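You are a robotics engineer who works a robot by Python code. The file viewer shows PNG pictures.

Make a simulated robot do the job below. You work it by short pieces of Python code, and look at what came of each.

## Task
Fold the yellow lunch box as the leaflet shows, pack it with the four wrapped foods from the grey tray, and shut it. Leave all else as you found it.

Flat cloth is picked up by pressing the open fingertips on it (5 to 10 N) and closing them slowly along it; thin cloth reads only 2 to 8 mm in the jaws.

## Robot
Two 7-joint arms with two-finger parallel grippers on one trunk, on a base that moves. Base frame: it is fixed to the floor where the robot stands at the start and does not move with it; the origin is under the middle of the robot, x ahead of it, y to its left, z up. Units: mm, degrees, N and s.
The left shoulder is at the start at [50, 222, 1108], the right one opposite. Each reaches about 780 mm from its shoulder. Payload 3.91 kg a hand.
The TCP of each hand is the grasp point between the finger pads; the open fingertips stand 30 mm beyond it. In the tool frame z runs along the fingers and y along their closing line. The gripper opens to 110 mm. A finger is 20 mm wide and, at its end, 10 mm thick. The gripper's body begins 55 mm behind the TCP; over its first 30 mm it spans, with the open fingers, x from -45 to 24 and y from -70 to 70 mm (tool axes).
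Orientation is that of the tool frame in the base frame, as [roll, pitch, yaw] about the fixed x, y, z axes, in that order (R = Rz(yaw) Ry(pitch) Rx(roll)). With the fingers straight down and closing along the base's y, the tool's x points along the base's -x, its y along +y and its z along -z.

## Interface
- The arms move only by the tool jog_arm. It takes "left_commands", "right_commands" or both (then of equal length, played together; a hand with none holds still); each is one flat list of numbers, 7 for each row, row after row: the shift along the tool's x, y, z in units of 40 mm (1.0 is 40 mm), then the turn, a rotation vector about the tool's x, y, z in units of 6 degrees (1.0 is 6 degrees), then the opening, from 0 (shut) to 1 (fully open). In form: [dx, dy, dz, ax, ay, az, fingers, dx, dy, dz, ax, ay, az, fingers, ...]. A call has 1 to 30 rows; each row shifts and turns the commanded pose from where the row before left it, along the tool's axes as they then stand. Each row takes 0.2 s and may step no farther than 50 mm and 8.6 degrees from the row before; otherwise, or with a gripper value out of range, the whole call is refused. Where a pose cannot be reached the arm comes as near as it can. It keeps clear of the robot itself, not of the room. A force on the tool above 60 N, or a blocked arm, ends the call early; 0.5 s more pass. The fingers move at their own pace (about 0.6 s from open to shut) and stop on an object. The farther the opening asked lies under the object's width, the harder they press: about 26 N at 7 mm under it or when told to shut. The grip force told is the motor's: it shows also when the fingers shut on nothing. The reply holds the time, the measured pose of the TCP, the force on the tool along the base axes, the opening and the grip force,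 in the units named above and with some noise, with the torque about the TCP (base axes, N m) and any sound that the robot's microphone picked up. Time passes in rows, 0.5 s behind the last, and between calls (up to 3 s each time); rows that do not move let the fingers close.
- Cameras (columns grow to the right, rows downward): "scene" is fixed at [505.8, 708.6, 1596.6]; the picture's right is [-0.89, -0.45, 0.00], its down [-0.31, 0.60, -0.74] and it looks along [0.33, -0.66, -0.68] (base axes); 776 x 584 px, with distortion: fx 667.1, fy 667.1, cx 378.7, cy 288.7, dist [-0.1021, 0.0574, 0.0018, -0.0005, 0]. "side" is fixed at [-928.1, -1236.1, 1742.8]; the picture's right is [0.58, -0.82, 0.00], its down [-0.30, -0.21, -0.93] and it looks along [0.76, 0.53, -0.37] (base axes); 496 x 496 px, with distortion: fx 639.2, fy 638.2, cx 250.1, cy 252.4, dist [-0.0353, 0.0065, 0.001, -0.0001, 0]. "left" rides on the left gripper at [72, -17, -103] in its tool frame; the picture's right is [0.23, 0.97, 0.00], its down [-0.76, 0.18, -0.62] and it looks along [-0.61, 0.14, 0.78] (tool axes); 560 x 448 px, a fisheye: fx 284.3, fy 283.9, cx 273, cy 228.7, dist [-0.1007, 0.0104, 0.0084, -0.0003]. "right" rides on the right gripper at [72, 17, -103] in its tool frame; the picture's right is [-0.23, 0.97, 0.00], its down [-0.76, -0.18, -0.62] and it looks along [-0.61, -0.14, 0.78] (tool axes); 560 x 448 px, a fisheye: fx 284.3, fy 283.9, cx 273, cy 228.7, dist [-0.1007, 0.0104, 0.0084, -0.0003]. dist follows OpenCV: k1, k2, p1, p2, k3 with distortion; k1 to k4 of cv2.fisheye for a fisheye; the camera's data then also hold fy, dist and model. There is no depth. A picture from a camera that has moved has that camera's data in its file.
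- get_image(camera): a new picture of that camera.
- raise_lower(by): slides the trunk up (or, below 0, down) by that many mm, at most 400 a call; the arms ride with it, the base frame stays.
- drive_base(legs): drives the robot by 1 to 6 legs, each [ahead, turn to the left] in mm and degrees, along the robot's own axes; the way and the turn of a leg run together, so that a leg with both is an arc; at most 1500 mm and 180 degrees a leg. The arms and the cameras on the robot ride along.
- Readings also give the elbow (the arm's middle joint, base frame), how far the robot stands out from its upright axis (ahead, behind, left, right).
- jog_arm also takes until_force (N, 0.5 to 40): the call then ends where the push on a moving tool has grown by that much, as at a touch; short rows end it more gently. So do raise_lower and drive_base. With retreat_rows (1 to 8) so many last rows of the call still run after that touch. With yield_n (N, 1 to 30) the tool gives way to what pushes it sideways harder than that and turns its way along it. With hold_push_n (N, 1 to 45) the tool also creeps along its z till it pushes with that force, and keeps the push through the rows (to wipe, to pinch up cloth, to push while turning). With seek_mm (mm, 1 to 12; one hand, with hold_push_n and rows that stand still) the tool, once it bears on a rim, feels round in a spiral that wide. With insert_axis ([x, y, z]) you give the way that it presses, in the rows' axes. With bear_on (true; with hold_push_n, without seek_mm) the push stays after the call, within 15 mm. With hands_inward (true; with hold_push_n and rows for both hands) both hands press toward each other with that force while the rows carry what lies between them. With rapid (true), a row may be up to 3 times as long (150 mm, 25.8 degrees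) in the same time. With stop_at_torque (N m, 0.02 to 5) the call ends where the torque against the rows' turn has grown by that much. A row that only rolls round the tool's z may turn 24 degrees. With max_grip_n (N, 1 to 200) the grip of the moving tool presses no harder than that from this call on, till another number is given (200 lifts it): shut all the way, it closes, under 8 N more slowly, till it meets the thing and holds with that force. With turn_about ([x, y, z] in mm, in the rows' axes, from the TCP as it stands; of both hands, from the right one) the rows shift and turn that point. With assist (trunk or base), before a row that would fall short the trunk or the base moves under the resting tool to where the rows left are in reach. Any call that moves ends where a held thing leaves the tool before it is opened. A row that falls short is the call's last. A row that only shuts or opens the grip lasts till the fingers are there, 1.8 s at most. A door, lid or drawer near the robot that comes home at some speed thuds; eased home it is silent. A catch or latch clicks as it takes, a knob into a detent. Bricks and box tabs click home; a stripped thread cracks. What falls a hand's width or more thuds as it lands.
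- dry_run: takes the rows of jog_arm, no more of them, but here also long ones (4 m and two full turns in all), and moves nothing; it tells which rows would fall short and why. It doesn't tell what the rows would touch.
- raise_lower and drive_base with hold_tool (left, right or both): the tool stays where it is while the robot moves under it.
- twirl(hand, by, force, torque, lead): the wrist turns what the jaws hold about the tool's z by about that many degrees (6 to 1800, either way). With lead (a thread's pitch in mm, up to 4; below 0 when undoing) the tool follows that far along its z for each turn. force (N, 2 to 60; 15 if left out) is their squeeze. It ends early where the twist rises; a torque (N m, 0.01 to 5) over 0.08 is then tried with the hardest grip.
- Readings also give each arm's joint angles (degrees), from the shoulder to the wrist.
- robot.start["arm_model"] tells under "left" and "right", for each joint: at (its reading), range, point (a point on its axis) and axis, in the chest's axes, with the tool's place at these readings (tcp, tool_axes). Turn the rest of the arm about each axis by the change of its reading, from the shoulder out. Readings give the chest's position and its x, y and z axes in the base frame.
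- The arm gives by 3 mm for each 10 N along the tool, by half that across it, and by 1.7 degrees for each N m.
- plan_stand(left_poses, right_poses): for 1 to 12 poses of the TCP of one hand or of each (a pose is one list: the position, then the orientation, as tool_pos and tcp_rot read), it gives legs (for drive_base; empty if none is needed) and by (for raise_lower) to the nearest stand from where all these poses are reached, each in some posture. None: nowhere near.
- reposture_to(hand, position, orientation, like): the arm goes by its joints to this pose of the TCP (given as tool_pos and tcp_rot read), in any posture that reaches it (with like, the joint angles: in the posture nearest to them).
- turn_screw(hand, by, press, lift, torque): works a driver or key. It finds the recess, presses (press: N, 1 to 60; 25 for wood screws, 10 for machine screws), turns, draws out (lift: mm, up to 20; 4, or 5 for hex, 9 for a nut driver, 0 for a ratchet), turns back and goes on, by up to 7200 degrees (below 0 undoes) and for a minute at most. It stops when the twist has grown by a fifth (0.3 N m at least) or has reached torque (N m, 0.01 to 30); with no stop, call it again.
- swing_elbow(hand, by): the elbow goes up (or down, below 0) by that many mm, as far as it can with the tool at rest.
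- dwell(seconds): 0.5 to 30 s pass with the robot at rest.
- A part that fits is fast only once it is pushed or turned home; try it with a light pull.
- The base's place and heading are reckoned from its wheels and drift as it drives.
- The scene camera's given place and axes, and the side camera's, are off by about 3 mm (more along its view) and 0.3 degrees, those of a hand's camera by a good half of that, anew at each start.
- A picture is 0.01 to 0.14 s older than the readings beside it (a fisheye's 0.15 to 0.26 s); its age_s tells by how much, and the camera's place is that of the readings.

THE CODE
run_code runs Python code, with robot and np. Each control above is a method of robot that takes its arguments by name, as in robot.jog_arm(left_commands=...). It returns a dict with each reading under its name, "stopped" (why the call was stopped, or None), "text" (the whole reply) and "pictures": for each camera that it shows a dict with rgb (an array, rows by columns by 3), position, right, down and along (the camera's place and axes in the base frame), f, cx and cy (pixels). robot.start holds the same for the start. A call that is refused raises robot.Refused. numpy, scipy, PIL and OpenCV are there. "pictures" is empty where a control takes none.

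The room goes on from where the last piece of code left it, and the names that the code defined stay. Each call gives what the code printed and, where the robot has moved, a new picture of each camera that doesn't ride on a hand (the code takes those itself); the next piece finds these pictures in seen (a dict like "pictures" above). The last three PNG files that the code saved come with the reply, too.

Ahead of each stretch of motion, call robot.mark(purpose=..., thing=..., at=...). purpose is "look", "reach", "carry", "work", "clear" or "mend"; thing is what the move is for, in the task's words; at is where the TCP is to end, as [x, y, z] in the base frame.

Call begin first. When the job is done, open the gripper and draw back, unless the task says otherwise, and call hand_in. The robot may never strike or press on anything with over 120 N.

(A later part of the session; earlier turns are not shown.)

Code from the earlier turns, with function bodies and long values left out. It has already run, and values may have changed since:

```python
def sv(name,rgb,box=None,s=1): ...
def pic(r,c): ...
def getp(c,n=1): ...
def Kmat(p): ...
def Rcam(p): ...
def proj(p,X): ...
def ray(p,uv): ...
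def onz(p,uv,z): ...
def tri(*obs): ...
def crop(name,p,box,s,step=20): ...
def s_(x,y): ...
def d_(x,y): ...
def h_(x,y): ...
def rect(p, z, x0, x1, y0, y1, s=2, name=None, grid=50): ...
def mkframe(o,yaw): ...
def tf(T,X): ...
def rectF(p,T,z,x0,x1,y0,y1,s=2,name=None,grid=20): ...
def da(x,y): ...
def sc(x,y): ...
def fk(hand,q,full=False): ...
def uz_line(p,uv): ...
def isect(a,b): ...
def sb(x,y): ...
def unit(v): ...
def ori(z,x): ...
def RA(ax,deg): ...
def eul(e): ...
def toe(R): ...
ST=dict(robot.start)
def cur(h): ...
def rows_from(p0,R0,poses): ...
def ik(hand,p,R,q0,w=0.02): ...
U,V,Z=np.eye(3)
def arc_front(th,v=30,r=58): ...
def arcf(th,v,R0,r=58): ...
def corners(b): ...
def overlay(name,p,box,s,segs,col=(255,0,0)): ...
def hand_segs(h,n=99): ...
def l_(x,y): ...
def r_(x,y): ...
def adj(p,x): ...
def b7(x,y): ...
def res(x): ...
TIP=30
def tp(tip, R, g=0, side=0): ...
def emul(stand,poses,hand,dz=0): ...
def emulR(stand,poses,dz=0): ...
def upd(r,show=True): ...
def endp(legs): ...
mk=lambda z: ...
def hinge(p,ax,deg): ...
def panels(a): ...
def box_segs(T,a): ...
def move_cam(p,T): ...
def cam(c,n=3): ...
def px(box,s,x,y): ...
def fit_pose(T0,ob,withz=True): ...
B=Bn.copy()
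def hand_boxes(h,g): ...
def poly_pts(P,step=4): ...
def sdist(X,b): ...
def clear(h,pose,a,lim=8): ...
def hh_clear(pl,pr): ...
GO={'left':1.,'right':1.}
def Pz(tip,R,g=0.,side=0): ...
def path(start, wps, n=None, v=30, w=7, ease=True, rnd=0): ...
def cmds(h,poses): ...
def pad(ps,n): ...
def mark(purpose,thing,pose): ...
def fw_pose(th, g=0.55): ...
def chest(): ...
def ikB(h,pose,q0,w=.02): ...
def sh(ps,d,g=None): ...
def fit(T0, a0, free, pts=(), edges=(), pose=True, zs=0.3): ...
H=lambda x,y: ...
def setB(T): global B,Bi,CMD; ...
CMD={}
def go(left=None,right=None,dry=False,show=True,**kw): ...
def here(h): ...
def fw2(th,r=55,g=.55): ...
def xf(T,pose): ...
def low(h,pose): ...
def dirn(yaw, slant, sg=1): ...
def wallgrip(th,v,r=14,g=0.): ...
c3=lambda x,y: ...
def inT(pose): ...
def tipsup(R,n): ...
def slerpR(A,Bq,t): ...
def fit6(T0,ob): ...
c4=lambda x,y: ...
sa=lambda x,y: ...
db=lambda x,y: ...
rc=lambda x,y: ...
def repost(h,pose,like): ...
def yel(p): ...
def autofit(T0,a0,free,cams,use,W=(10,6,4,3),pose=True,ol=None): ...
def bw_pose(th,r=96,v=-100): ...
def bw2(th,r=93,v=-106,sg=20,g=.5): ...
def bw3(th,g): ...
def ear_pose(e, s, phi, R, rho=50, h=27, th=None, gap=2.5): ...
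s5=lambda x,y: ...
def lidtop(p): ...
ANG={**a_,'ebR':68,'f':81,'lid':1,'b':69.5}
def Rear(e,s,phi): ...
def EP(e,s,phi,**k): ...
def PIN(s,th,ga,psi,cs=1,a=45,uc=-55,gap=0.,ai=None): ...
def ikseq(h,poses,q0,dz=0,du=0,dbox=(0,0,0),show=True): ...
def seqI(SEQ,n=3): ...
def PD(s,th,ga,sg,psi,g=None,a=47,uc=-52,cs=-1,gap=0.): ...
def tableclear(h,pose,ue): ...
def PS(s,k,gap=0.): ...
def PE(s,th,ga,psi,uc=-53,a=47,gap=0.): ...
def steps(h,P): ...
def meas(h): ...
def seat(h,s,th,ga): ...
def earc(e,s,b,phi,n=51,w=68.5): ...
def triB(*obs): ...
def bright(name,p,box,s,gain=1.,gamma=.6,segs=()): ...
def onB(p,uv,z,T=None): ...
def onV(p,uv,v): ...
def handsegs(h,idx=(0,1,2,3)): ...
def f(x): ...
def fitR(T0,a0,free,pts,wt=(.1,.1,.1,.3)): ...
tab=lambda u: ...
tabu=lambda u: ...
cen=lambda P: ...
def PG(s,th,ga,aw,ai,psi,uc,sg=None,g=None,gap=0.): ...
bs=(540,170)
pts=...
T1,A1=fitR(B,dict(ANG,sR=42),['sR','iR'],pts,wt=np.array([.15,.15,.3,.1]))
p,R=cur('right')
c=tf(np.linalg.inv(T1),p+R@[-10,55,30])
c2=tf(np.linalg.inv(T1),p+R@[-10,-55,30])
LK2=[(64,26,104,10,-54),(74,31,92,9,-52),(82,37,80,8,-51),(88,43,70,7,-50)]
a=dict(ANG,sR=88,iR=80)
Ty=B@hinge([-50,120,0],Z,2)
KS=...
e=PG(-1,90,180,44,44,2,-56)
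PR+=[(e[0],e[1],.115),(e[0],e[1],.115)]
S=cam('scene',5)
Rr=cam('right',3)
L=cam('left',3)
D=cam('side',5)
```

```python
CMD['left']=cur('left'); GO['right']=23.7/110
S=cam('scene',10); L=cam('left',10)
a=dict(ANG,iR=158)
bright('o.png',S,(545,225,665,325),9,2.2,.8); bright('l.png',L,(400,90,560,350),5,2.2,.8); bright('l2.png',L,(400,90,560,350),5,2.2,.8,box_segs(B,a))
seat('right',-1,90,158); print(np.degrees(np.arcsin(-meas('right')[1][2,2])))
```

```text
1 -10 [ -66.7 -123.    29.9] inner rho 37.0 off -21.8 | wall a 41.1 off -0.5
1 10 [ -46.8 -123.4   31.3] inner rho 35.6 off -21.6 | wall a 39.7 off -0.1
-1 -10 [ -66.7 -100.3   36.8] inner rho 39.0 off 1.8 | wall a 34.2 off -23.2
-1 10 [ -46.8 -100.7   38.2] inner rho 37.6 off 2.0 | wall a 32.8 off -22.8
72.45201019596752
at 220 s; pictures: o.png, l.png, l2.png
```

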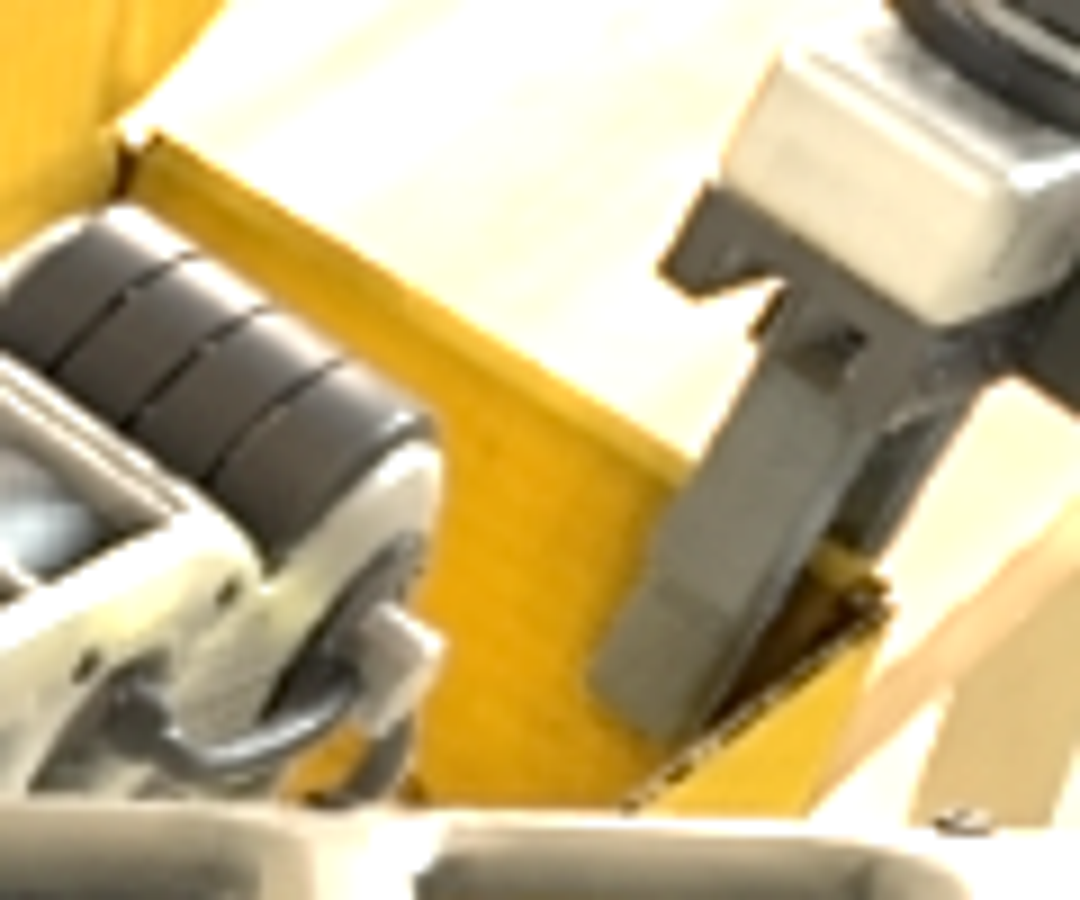

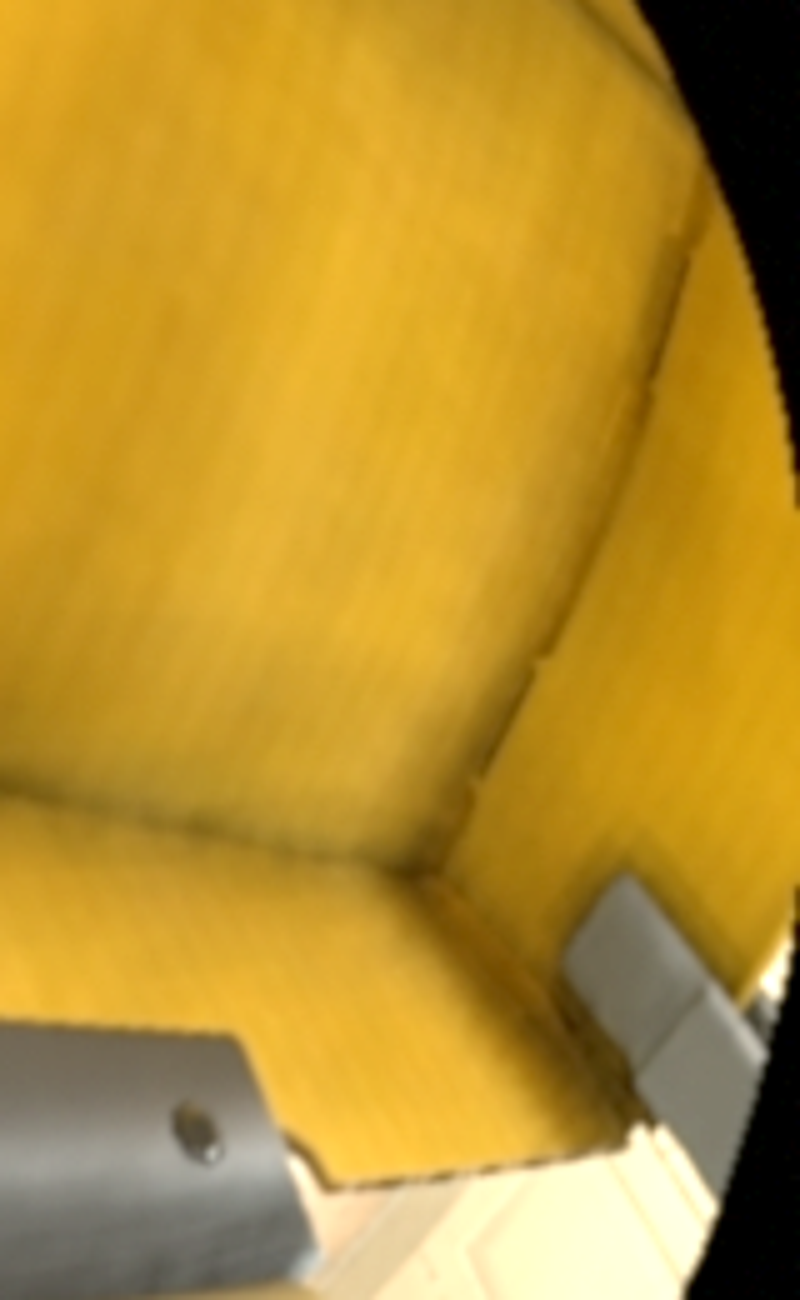

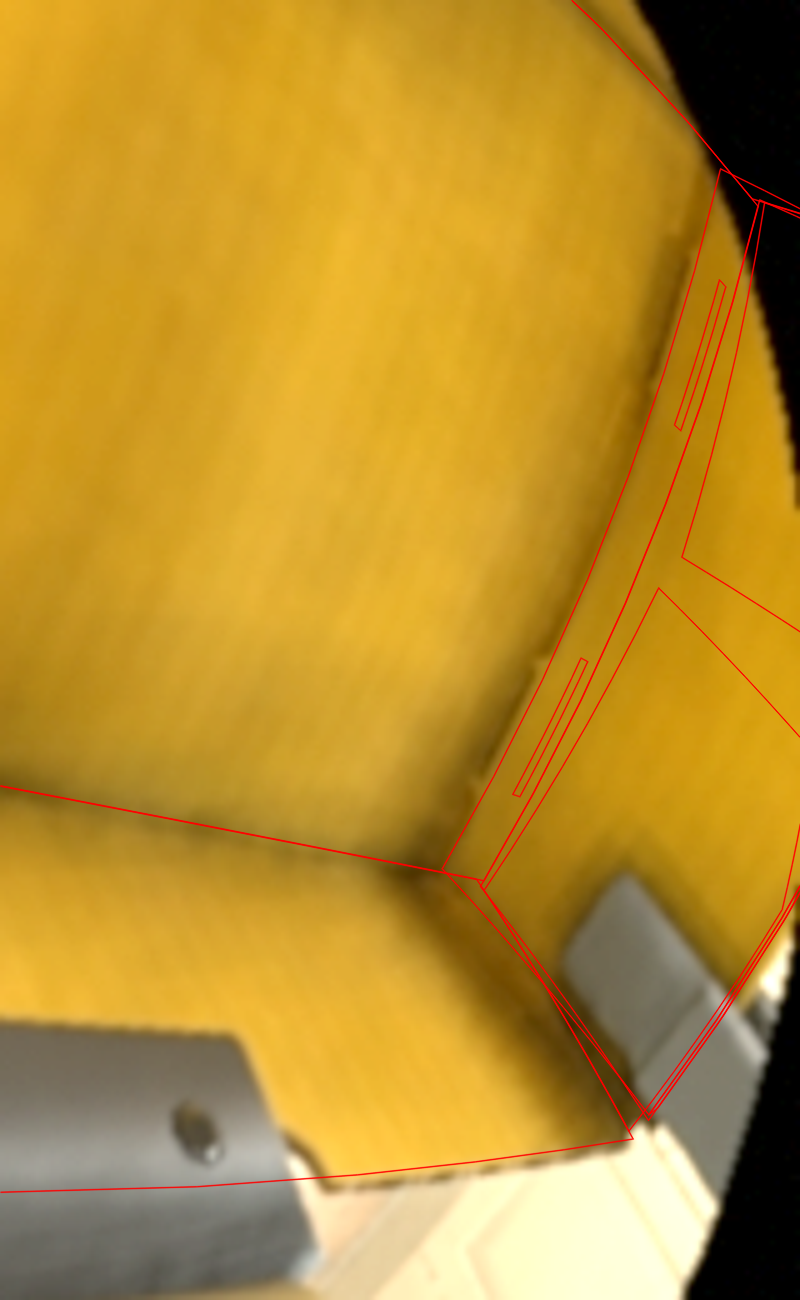

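```python
S=cam('scene'); L_=cam('left'); R_=cam('right')
ANG['iR']=158
print(ANG)
uv=proj(S,tf(B,[[0,0,40]]))[0]; print(uv)
bx=(int(uv[0]-130),int(uv[1]-130),int(uv[0]+130),int(uv[1]+100))
overlay('a.png',S,bx,4,[])
overlay('b.png',R_,(0,0,560,448),2,[])
overlay('c.png',L_,(0,0,560,448),2,[])
```

```text
{'f': 86, 'efL': 90, 'efR': 90, 'b': 84, 'lid': 0, 't': -3, 'dR': 0, 'dL': 0, 'ebL': 90, 'ebR': 90, 'sL': 90, 'sR': 90, 'iL': 180, 'iR': 158}
[548.04 310.53]
at 220 s; pictures: a.png, b.png, c.png
```

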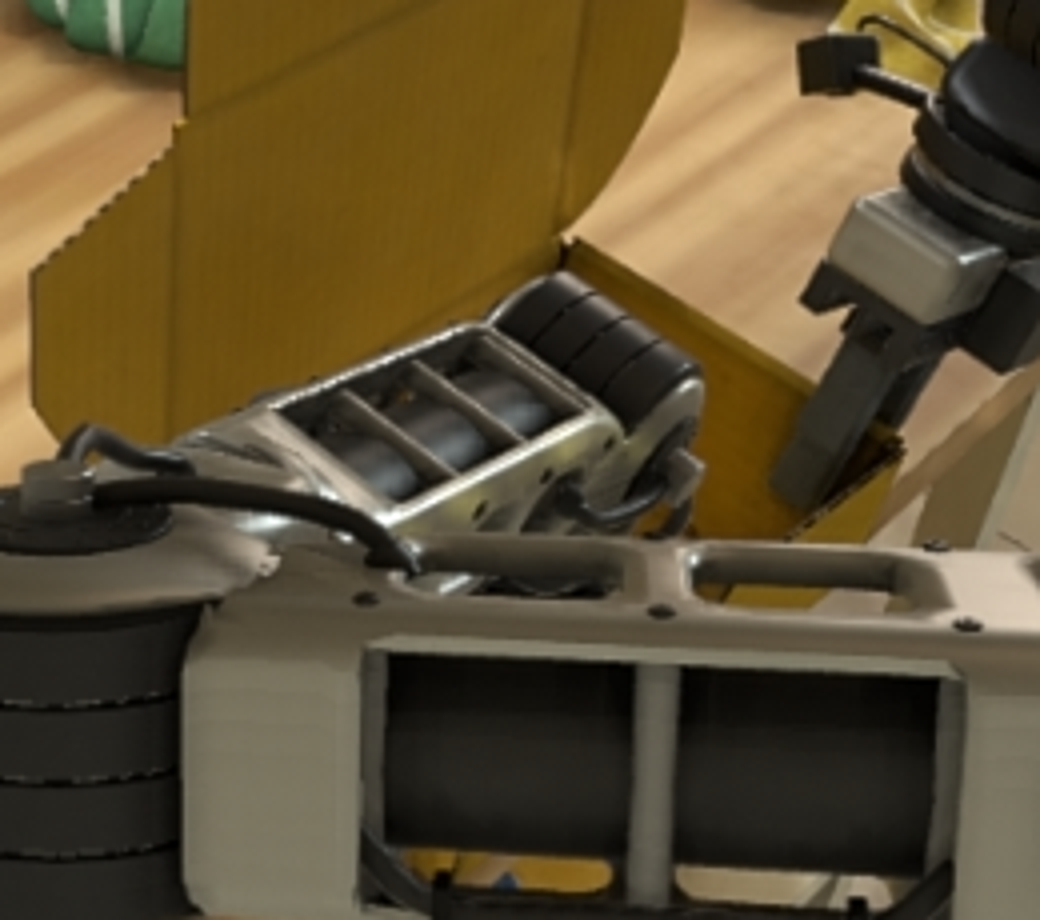

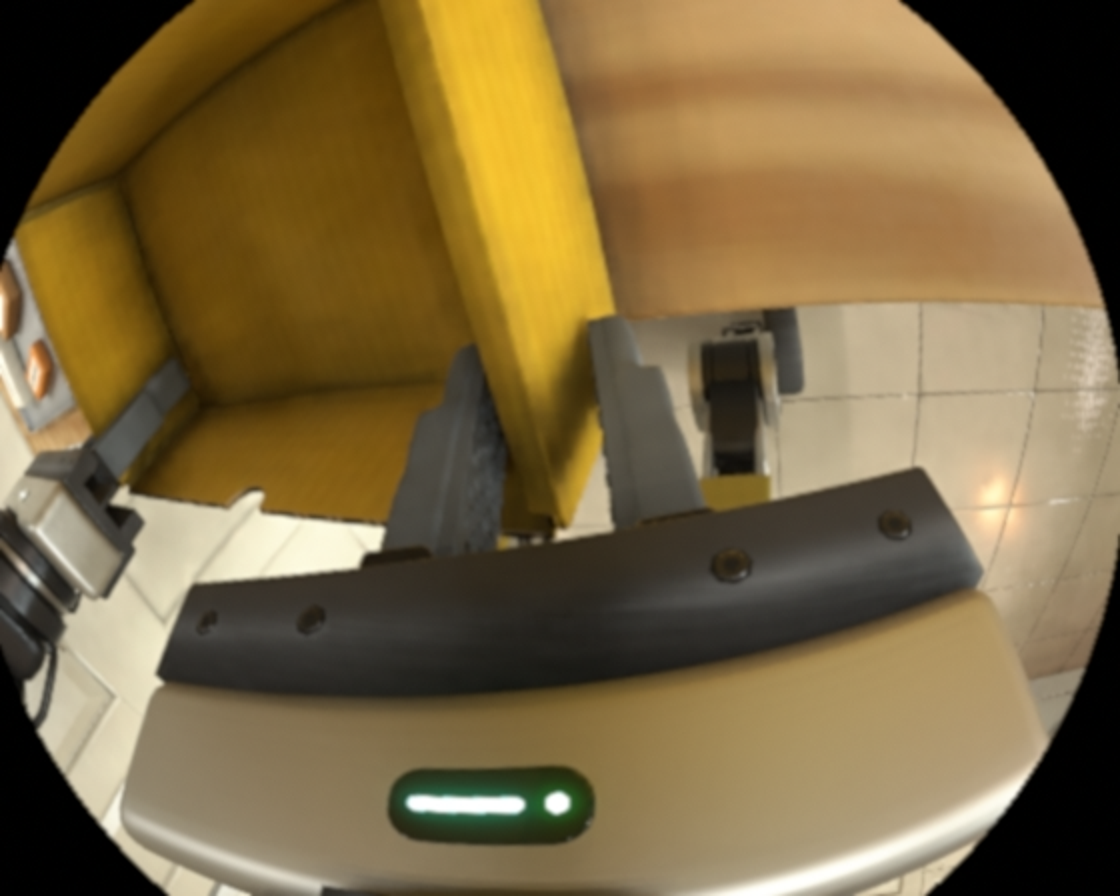

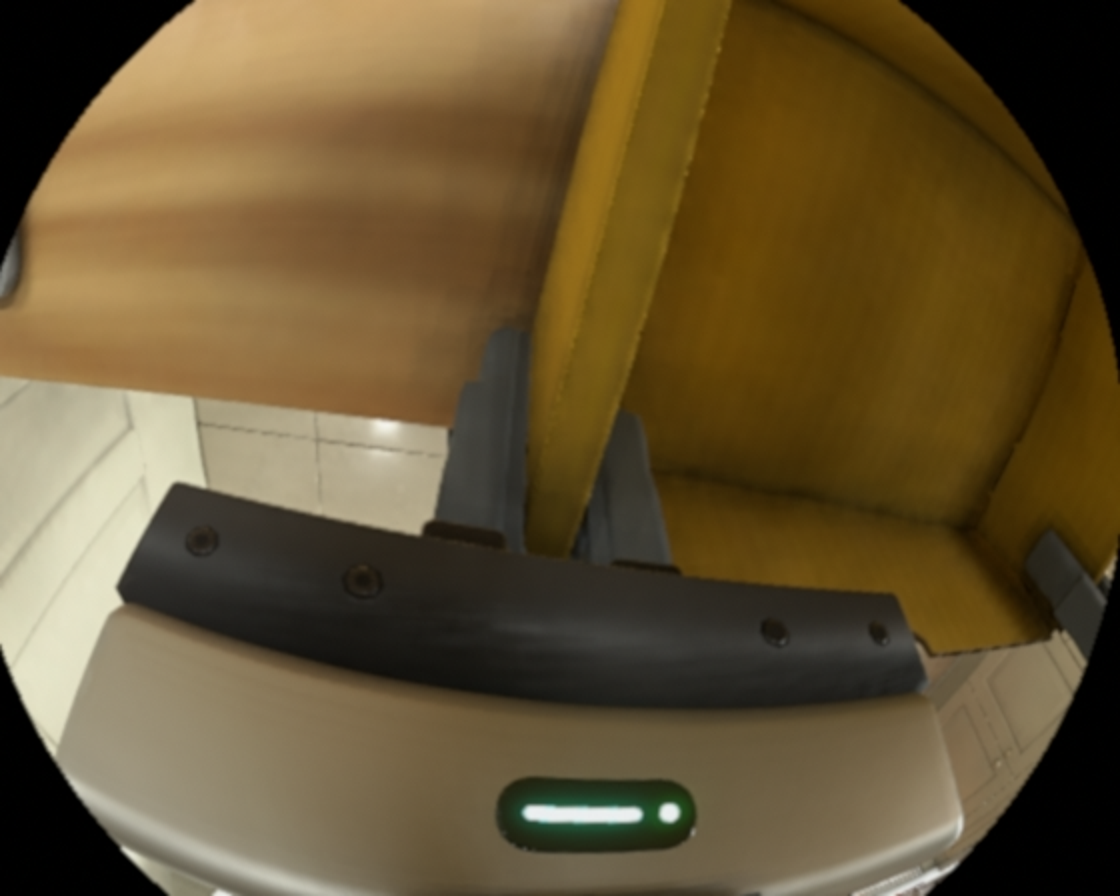

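```python
def desc(p):
    z=p[1][:,2]; return 'tip %s z %s x %s g %.1f'%(np.round(p[0]+z*TIP,1),np.round(z,2),np.round(p[1][:,0],2),p[2]*110)
print('now',desc(here('right')), '| meas',desc(meas('right')))
print('left',desc(here('left')))
for ga in (158,162,166,171,176,180):
    print(ga,desc(PG(-1,89.5,ga,44,44,2,-56,gap=-.5)))
print(ST['right_force'],ST['left_force'])
```

```text
now tip [ -56.7 -111.8   34. ] z [ 0.07  0.29 -0.95] x [ 1.   -0.02  0.07] g 23.7 | meas tip [ -56.7 -111.8   34. ] z [ 0.07  0.29 -0.95] x [ 1.   -0.02  0.07] g 23.7
left tip [-48.4 120.7   7.6] z [ 0.13  0.01 -0.99] x [ 0.99 -0.01  0.13] g 0.0
158 tip [ -56.  -112.2   29.9] z [ 0.03  0.2  -0.98] x [ 1.   -0.01  0.03] g 25.8
162 tip [ -56.  -113.6   29.2] z [ 0.03  0.16 -0.99] x [ 1.   -0.01  0.03] g 22.7
166 tip [ -56.  -115.    28.6] z [ 0.03  0.13 -0.99] x [ 1.   -0.    0.03] g 19.7
171 tip [ -56.  -116.9   28. ] z [ 0.03  0.09 -1.  ] x [ 1.   -0.    0.03] g 15.9
176 tip [ -56.  -118.7   27.6] z [ 0.03  0.04 -1.  ] x [ 1.   -0.    0.03] g 12.1
180 tip [ -56.  -120.3   27.4] z [ 0.03  0.01 -1.  ] x [ 1.   -0.    0.03] g 9.0
[-1.9, -2.8, -0.5] [1.5, 3.7, 0.7]
at 220 s; pictures: none, as the robot has not moved
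```

```python
def sg_(p,g): return (p[0],p[1],g/110)
P=[sg_(PG(-1,89.5,161,44,44,3,-56,gap=-.5),23.7),sg_(PG(-1,89.5,166,44,44,2,-56,gap=-.5),23.7),sg_(PG(-1,89.5,171,44,44,2,-56,gap=-.5),19.7),sg_(PG(-1,89.8,176,44,44,2,-56,gap=-.5),16),sg_(PG(-1,90,180,44,44,2,-56),12.7),sg_(PG(-1,90,180,44,44,2,-56),12.7),sg_(PG(-1,90,180,44,44,2,-56),0)]
print(steps('right',P))
mark('work','right inner panel of the lunch box',P[-1])
r=go(right=P,until_force=28)
S=cam('scene'); L_=cam('left'); R_=cam('right')
overlay('a.png',S,bx,4,[])
overlay('b.png',R_,(0,0,560,448),2,[])
bright('c.png',L_,(360,60,560,360),4)
```

```text
[(4, np.float64(7.2)), (1, np.float64(2.7)), (1, np.float64(2.5)), (0, np.float64(2.8)), (0, np.float64(2.2)), (0, np.float64(0.0)), (0, np.float64(0.0))]
t=221.6 stop=None
 l tip(B)=[-49.9 118.4   7.4] F(B)=[ 1.  -3.1 -0.2] T=[-0.14  0.03  0.14] open=9.2 gf=19.3 q=[  82   38 -111  121 -118   70   85]
 r tip(B)=[ -56.9 -115.6   31.4] F(B)=[-0.7  6.4  8.3] T=[ 0.57  0.11 -0.11] open=20.4 gf=25.0 q=[  70   41  -94  124 -113   83   89]
  > right joints allow a turn about the tool's z of: [100.0, -270.0]
  > stops so far: 1, the hardest at 63 N
   left meanF [-0.02 -3.8  -0.34]
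   right meas-cmd [-0.8  3.4  4. ] [ 1.9  0.2 -0.1]
   right meanF [-0.83  7.05  8.14]
at 222 s; pictures: scene, side, a.png, b.png, c.png
```

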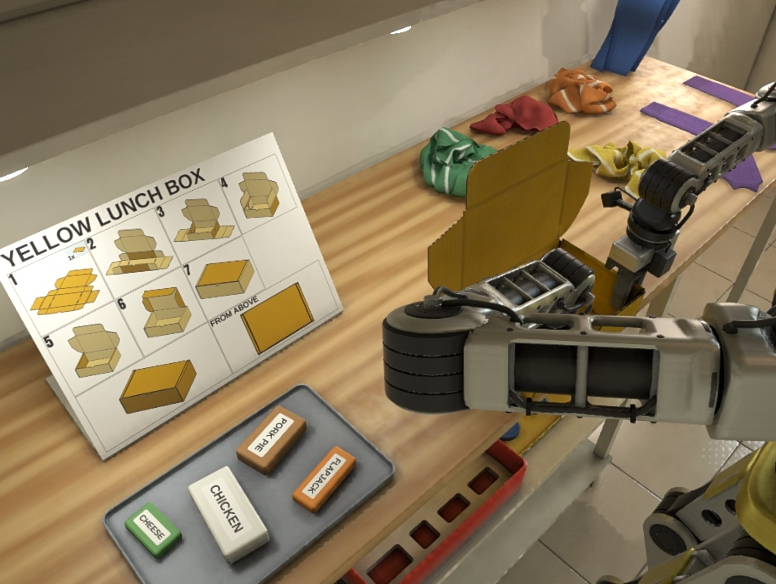

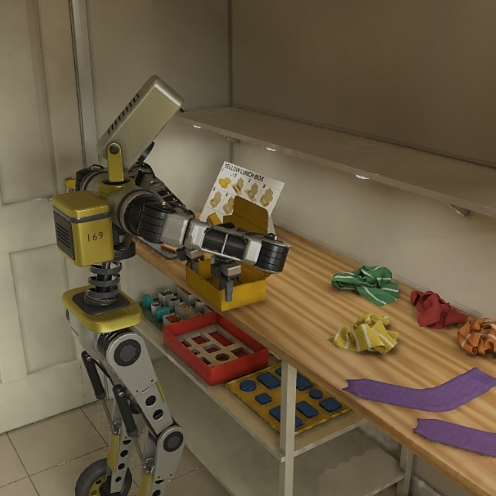

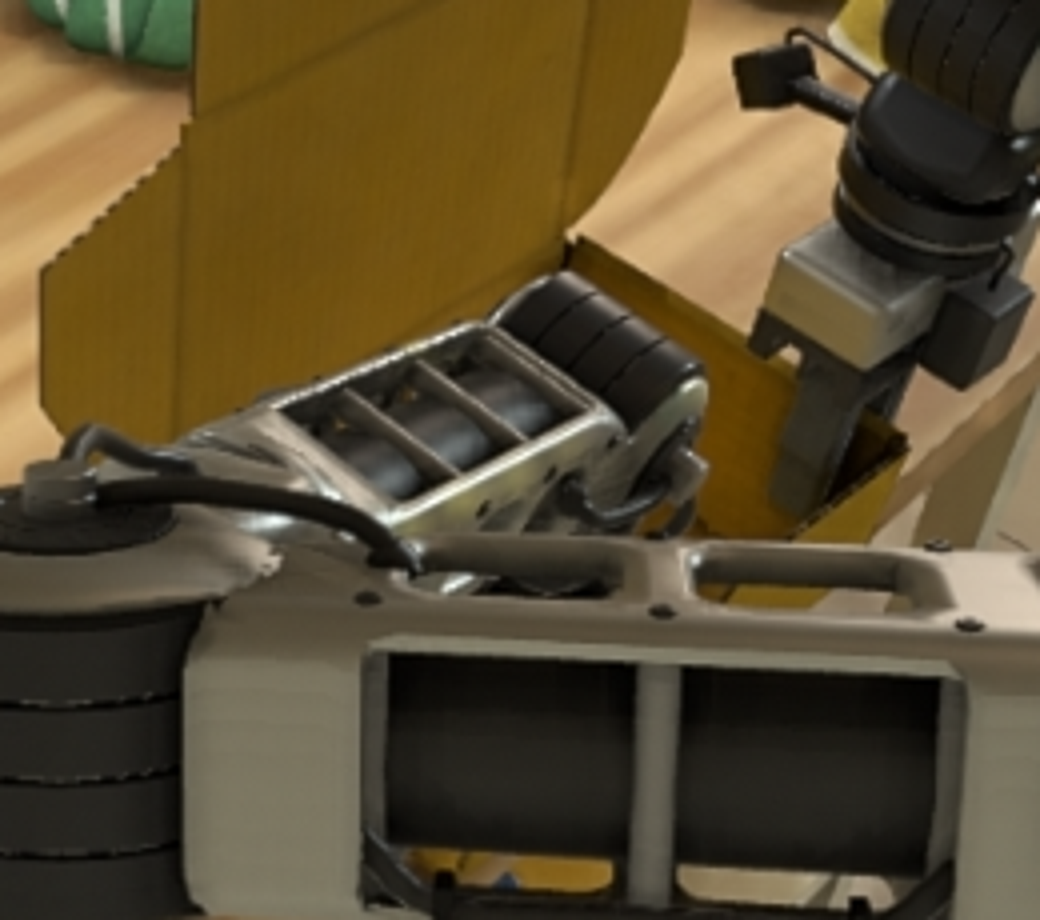

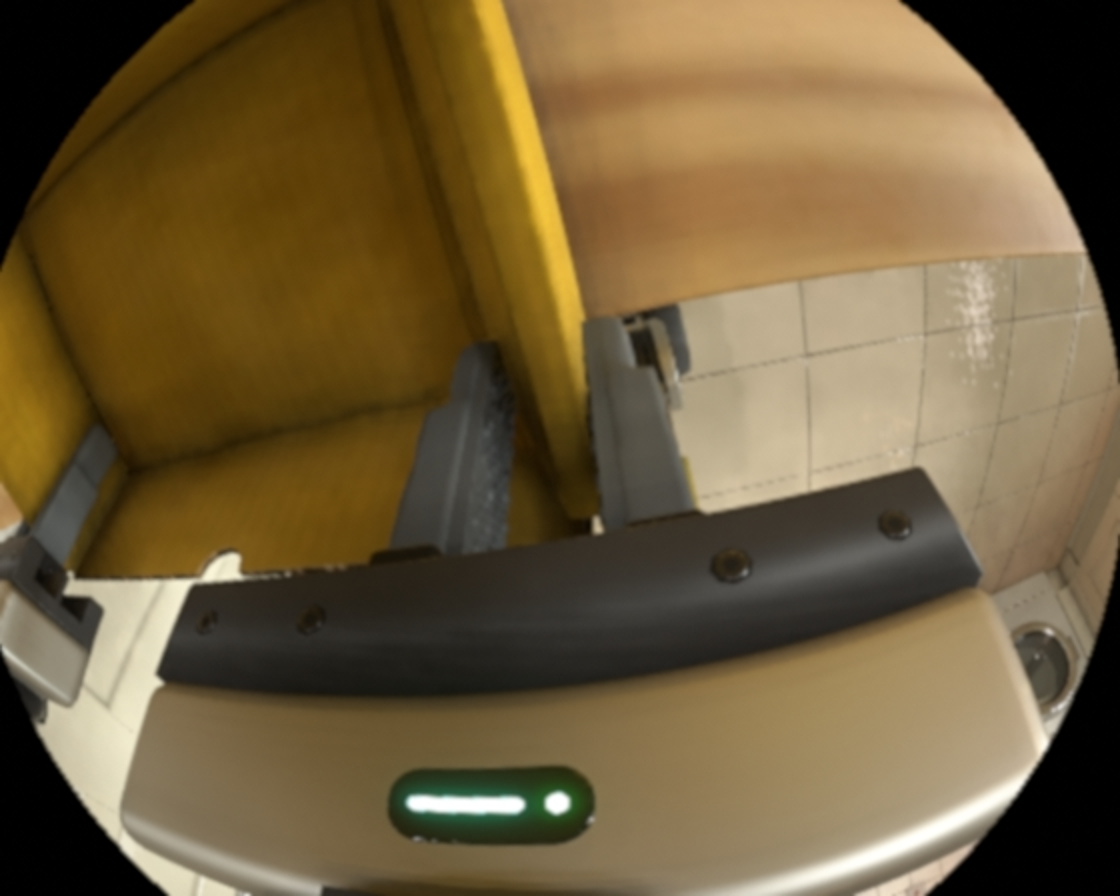

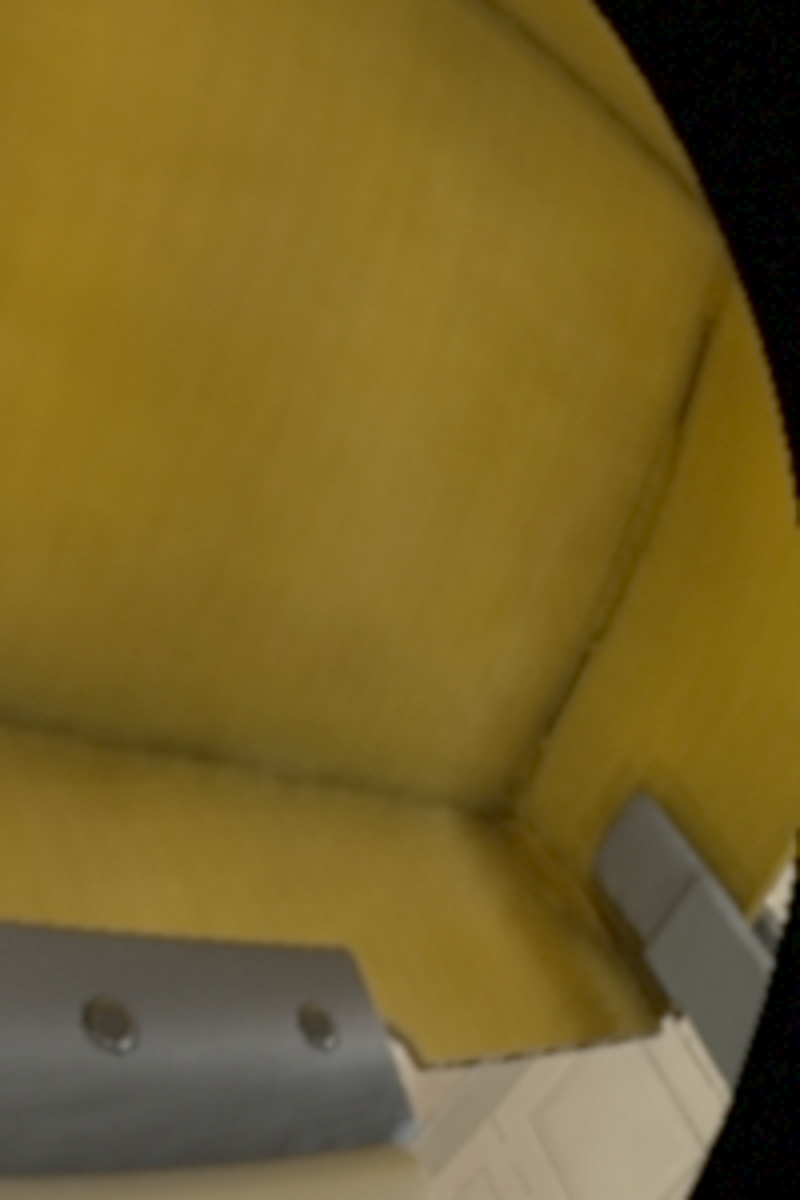

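```python
Rv=PG(-1,90,180,44,44,2,-56)[1]
def RV(v,z,g): return Pz([-56,v,z],Rv,g/110)
P=[RV(-111,31,28),RV(-109.8,22,32),RV(-109.8,11,32),RV(-113,10,32),RV(-117,10,26),RV(-120.3,10,19),RV(-120.3,10,12.7),RV(-120.3,10,0)]
print(steps('right',P)); ikseq('right',[P[2],P[-1]],ST['right_joint angles'])
mark('work','right inner panel of the lunch box',P[-1])
r=go(right=P,until_force=28)
S=cam('scene'); L_=cam('left'); R_=cam('right')
overlay('a.png',S,bx,4,[])
overlay('b.png',R_,(0,0,560,448),2,[])
bright('c.png',L_,(360,60,560,360),4)
```

```text
[(10, np.float64(0.0)), (9, np.float64(0.0)), (11, np.float64(0.0)), (3, np.float64(0.0)), (4, np.float64(0.0)), (3, np.float64(0.0)), (0, np.float64(0.0)), (0, np.float64(0.0))]
   [  68   38  -96  121 -117   83   90] 0
   [  68   40  -96  122 -117   82   89] 0
t=224.5 stop=None
 l tip(B)=[-50.1 118.1   7.4] F(B)=[-0.6 -5.7 -0.7] T=[-0.2   0.04  0.07] open=9.2 gf=19.0 q=[  82   38 -111  121 -118   70   85]
 r tip(B)=[ -56.3 -118.3   13.7] F(B)=[-0.1  4.8  5.3] T=[ 0.57  0.1  -0.03] open=18.3 gf=21.2 q=[  68   40  -95  122 -116   82   89]
  > right joints allow a turn about the tool's z of: [110.0, -270.0]
  > stops so far: 1, the hardest at 63 N
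   left meanF [-0.44 -6.61 -0.79]
   right meas-cmd [-0.2  1.3  3.7] [1.3 0.3 0. ]
   right meanF [0.04 5.16 4.28]
at 225 s; pictures: scene, side, a.png, b.png, c.png
```

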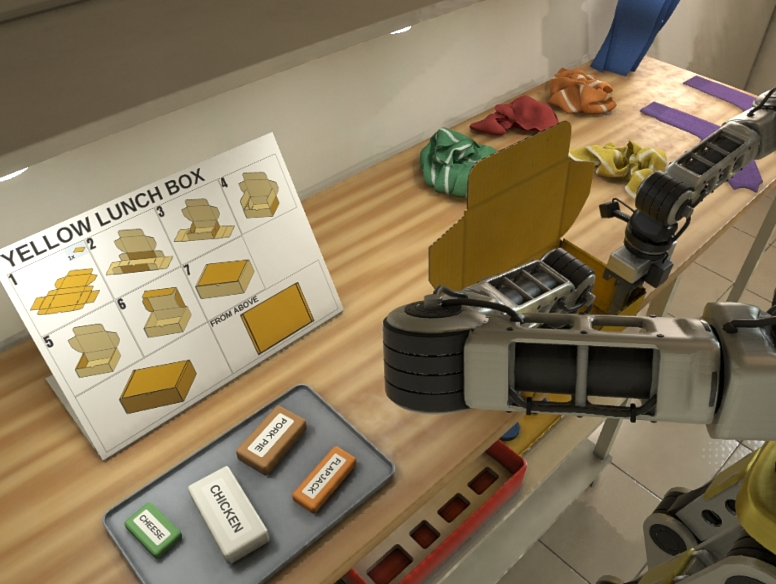

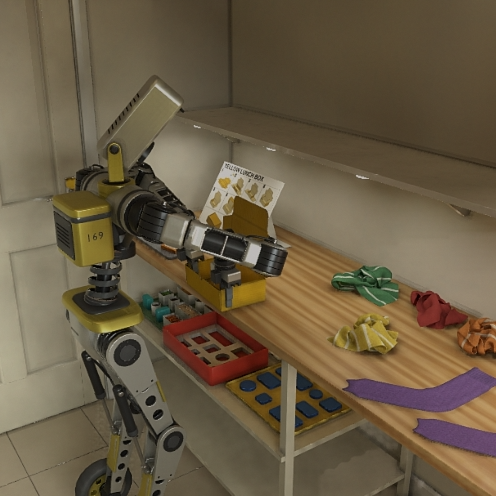

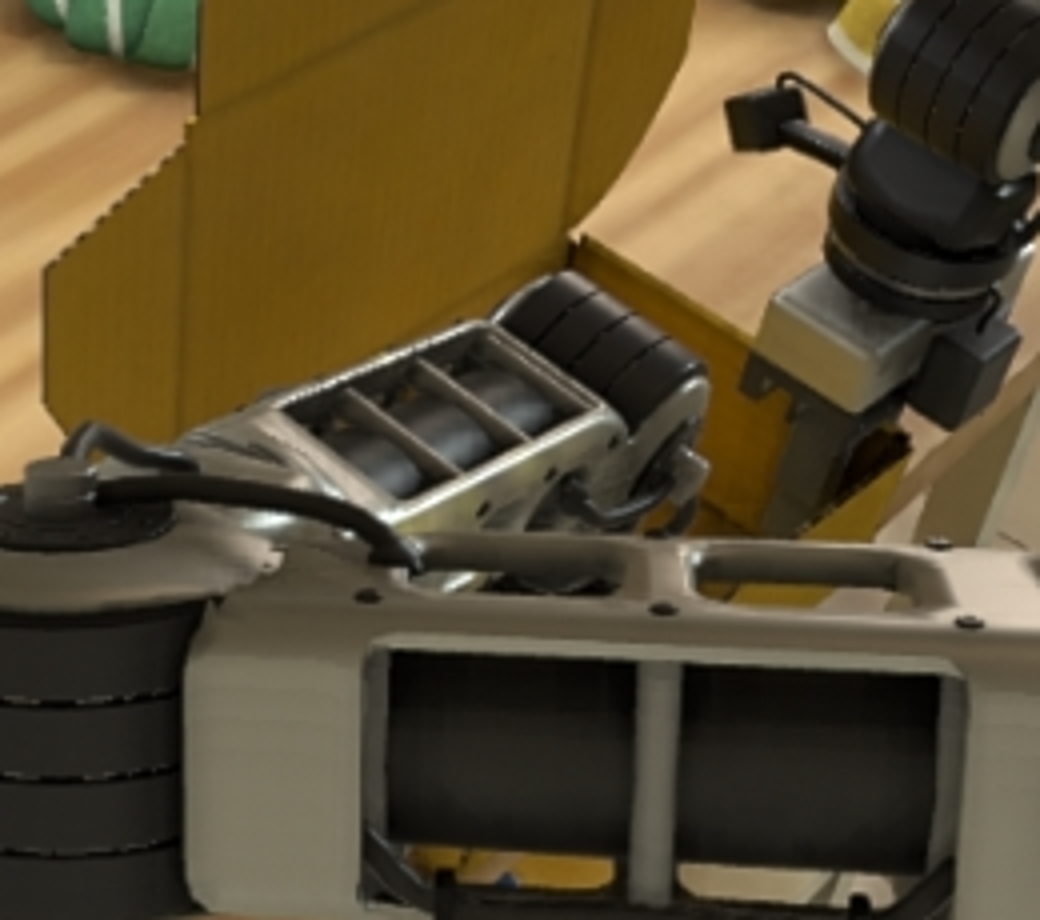

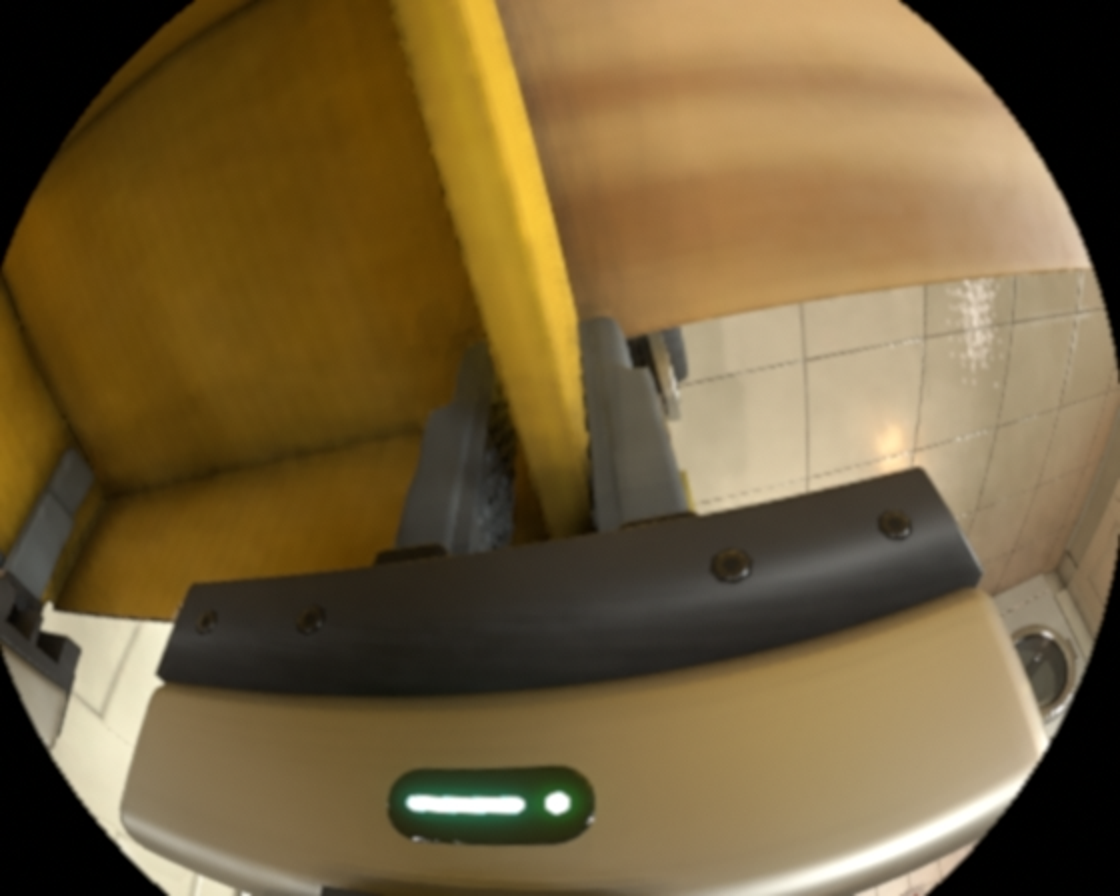

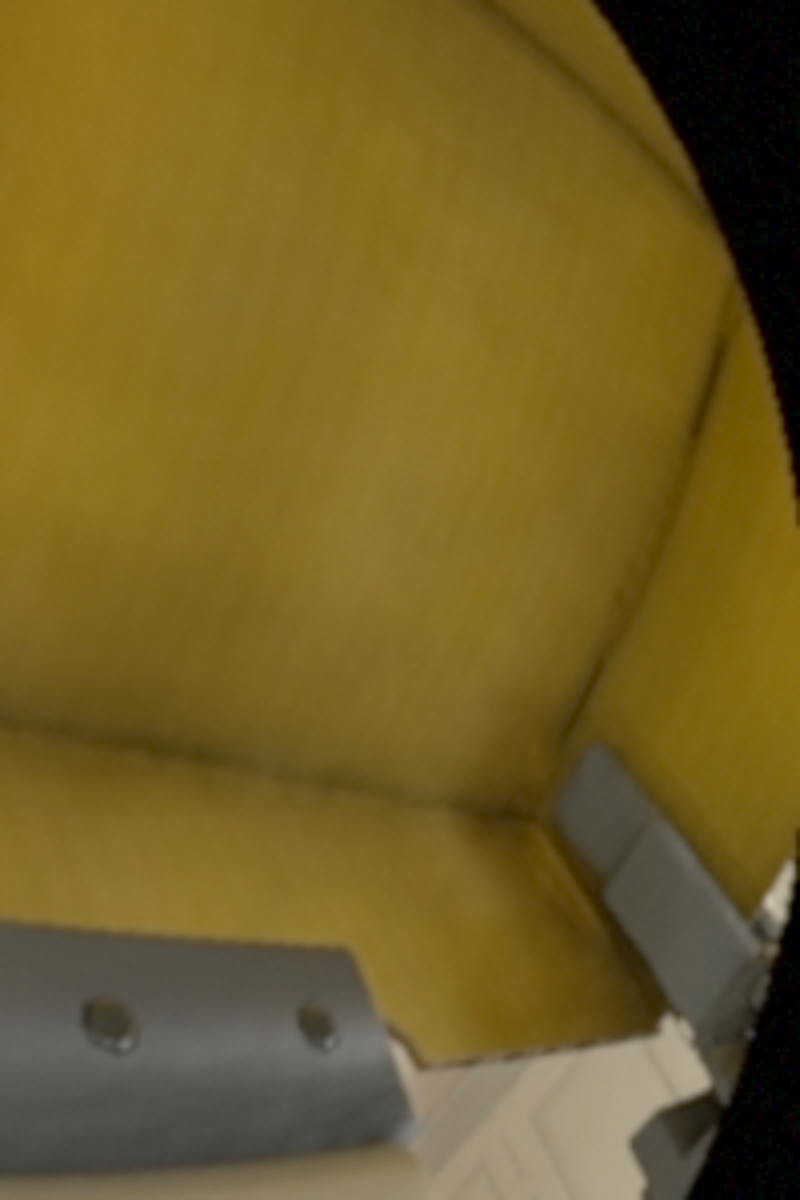

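```python
L_=cam('left',6); R_=cam('right',6)
ANG['iR']=180
def psegs(T,ang,keys):
    Pn=panels(ang); out=[]
    for k in keys:
        P=tf(T,Pn[k]); out+=[(P[i],P[(i+1)%len(P)]) for i in range(len(P))]
    return out
sg=psegs(B,ANG,['base','iR','slot1R','slot-1R','f'])
bright('a.png',L_,(440,90,560,340),6,gain=1.6,gamma=.8)
bright('b.png',L_,(440,90,560,340),6,gain=1.6,gamma=.8,segs=sg)
bright('c.png',R_,(0,0,360,320),3,gain=1.2,gamma=.8,segs=psegs(B,ANG,['base','iR','sR','slot1R','slot-1R','f','iL','b']))
```

```text
at 225 s; pictures: a.png, b.png, c.png
```

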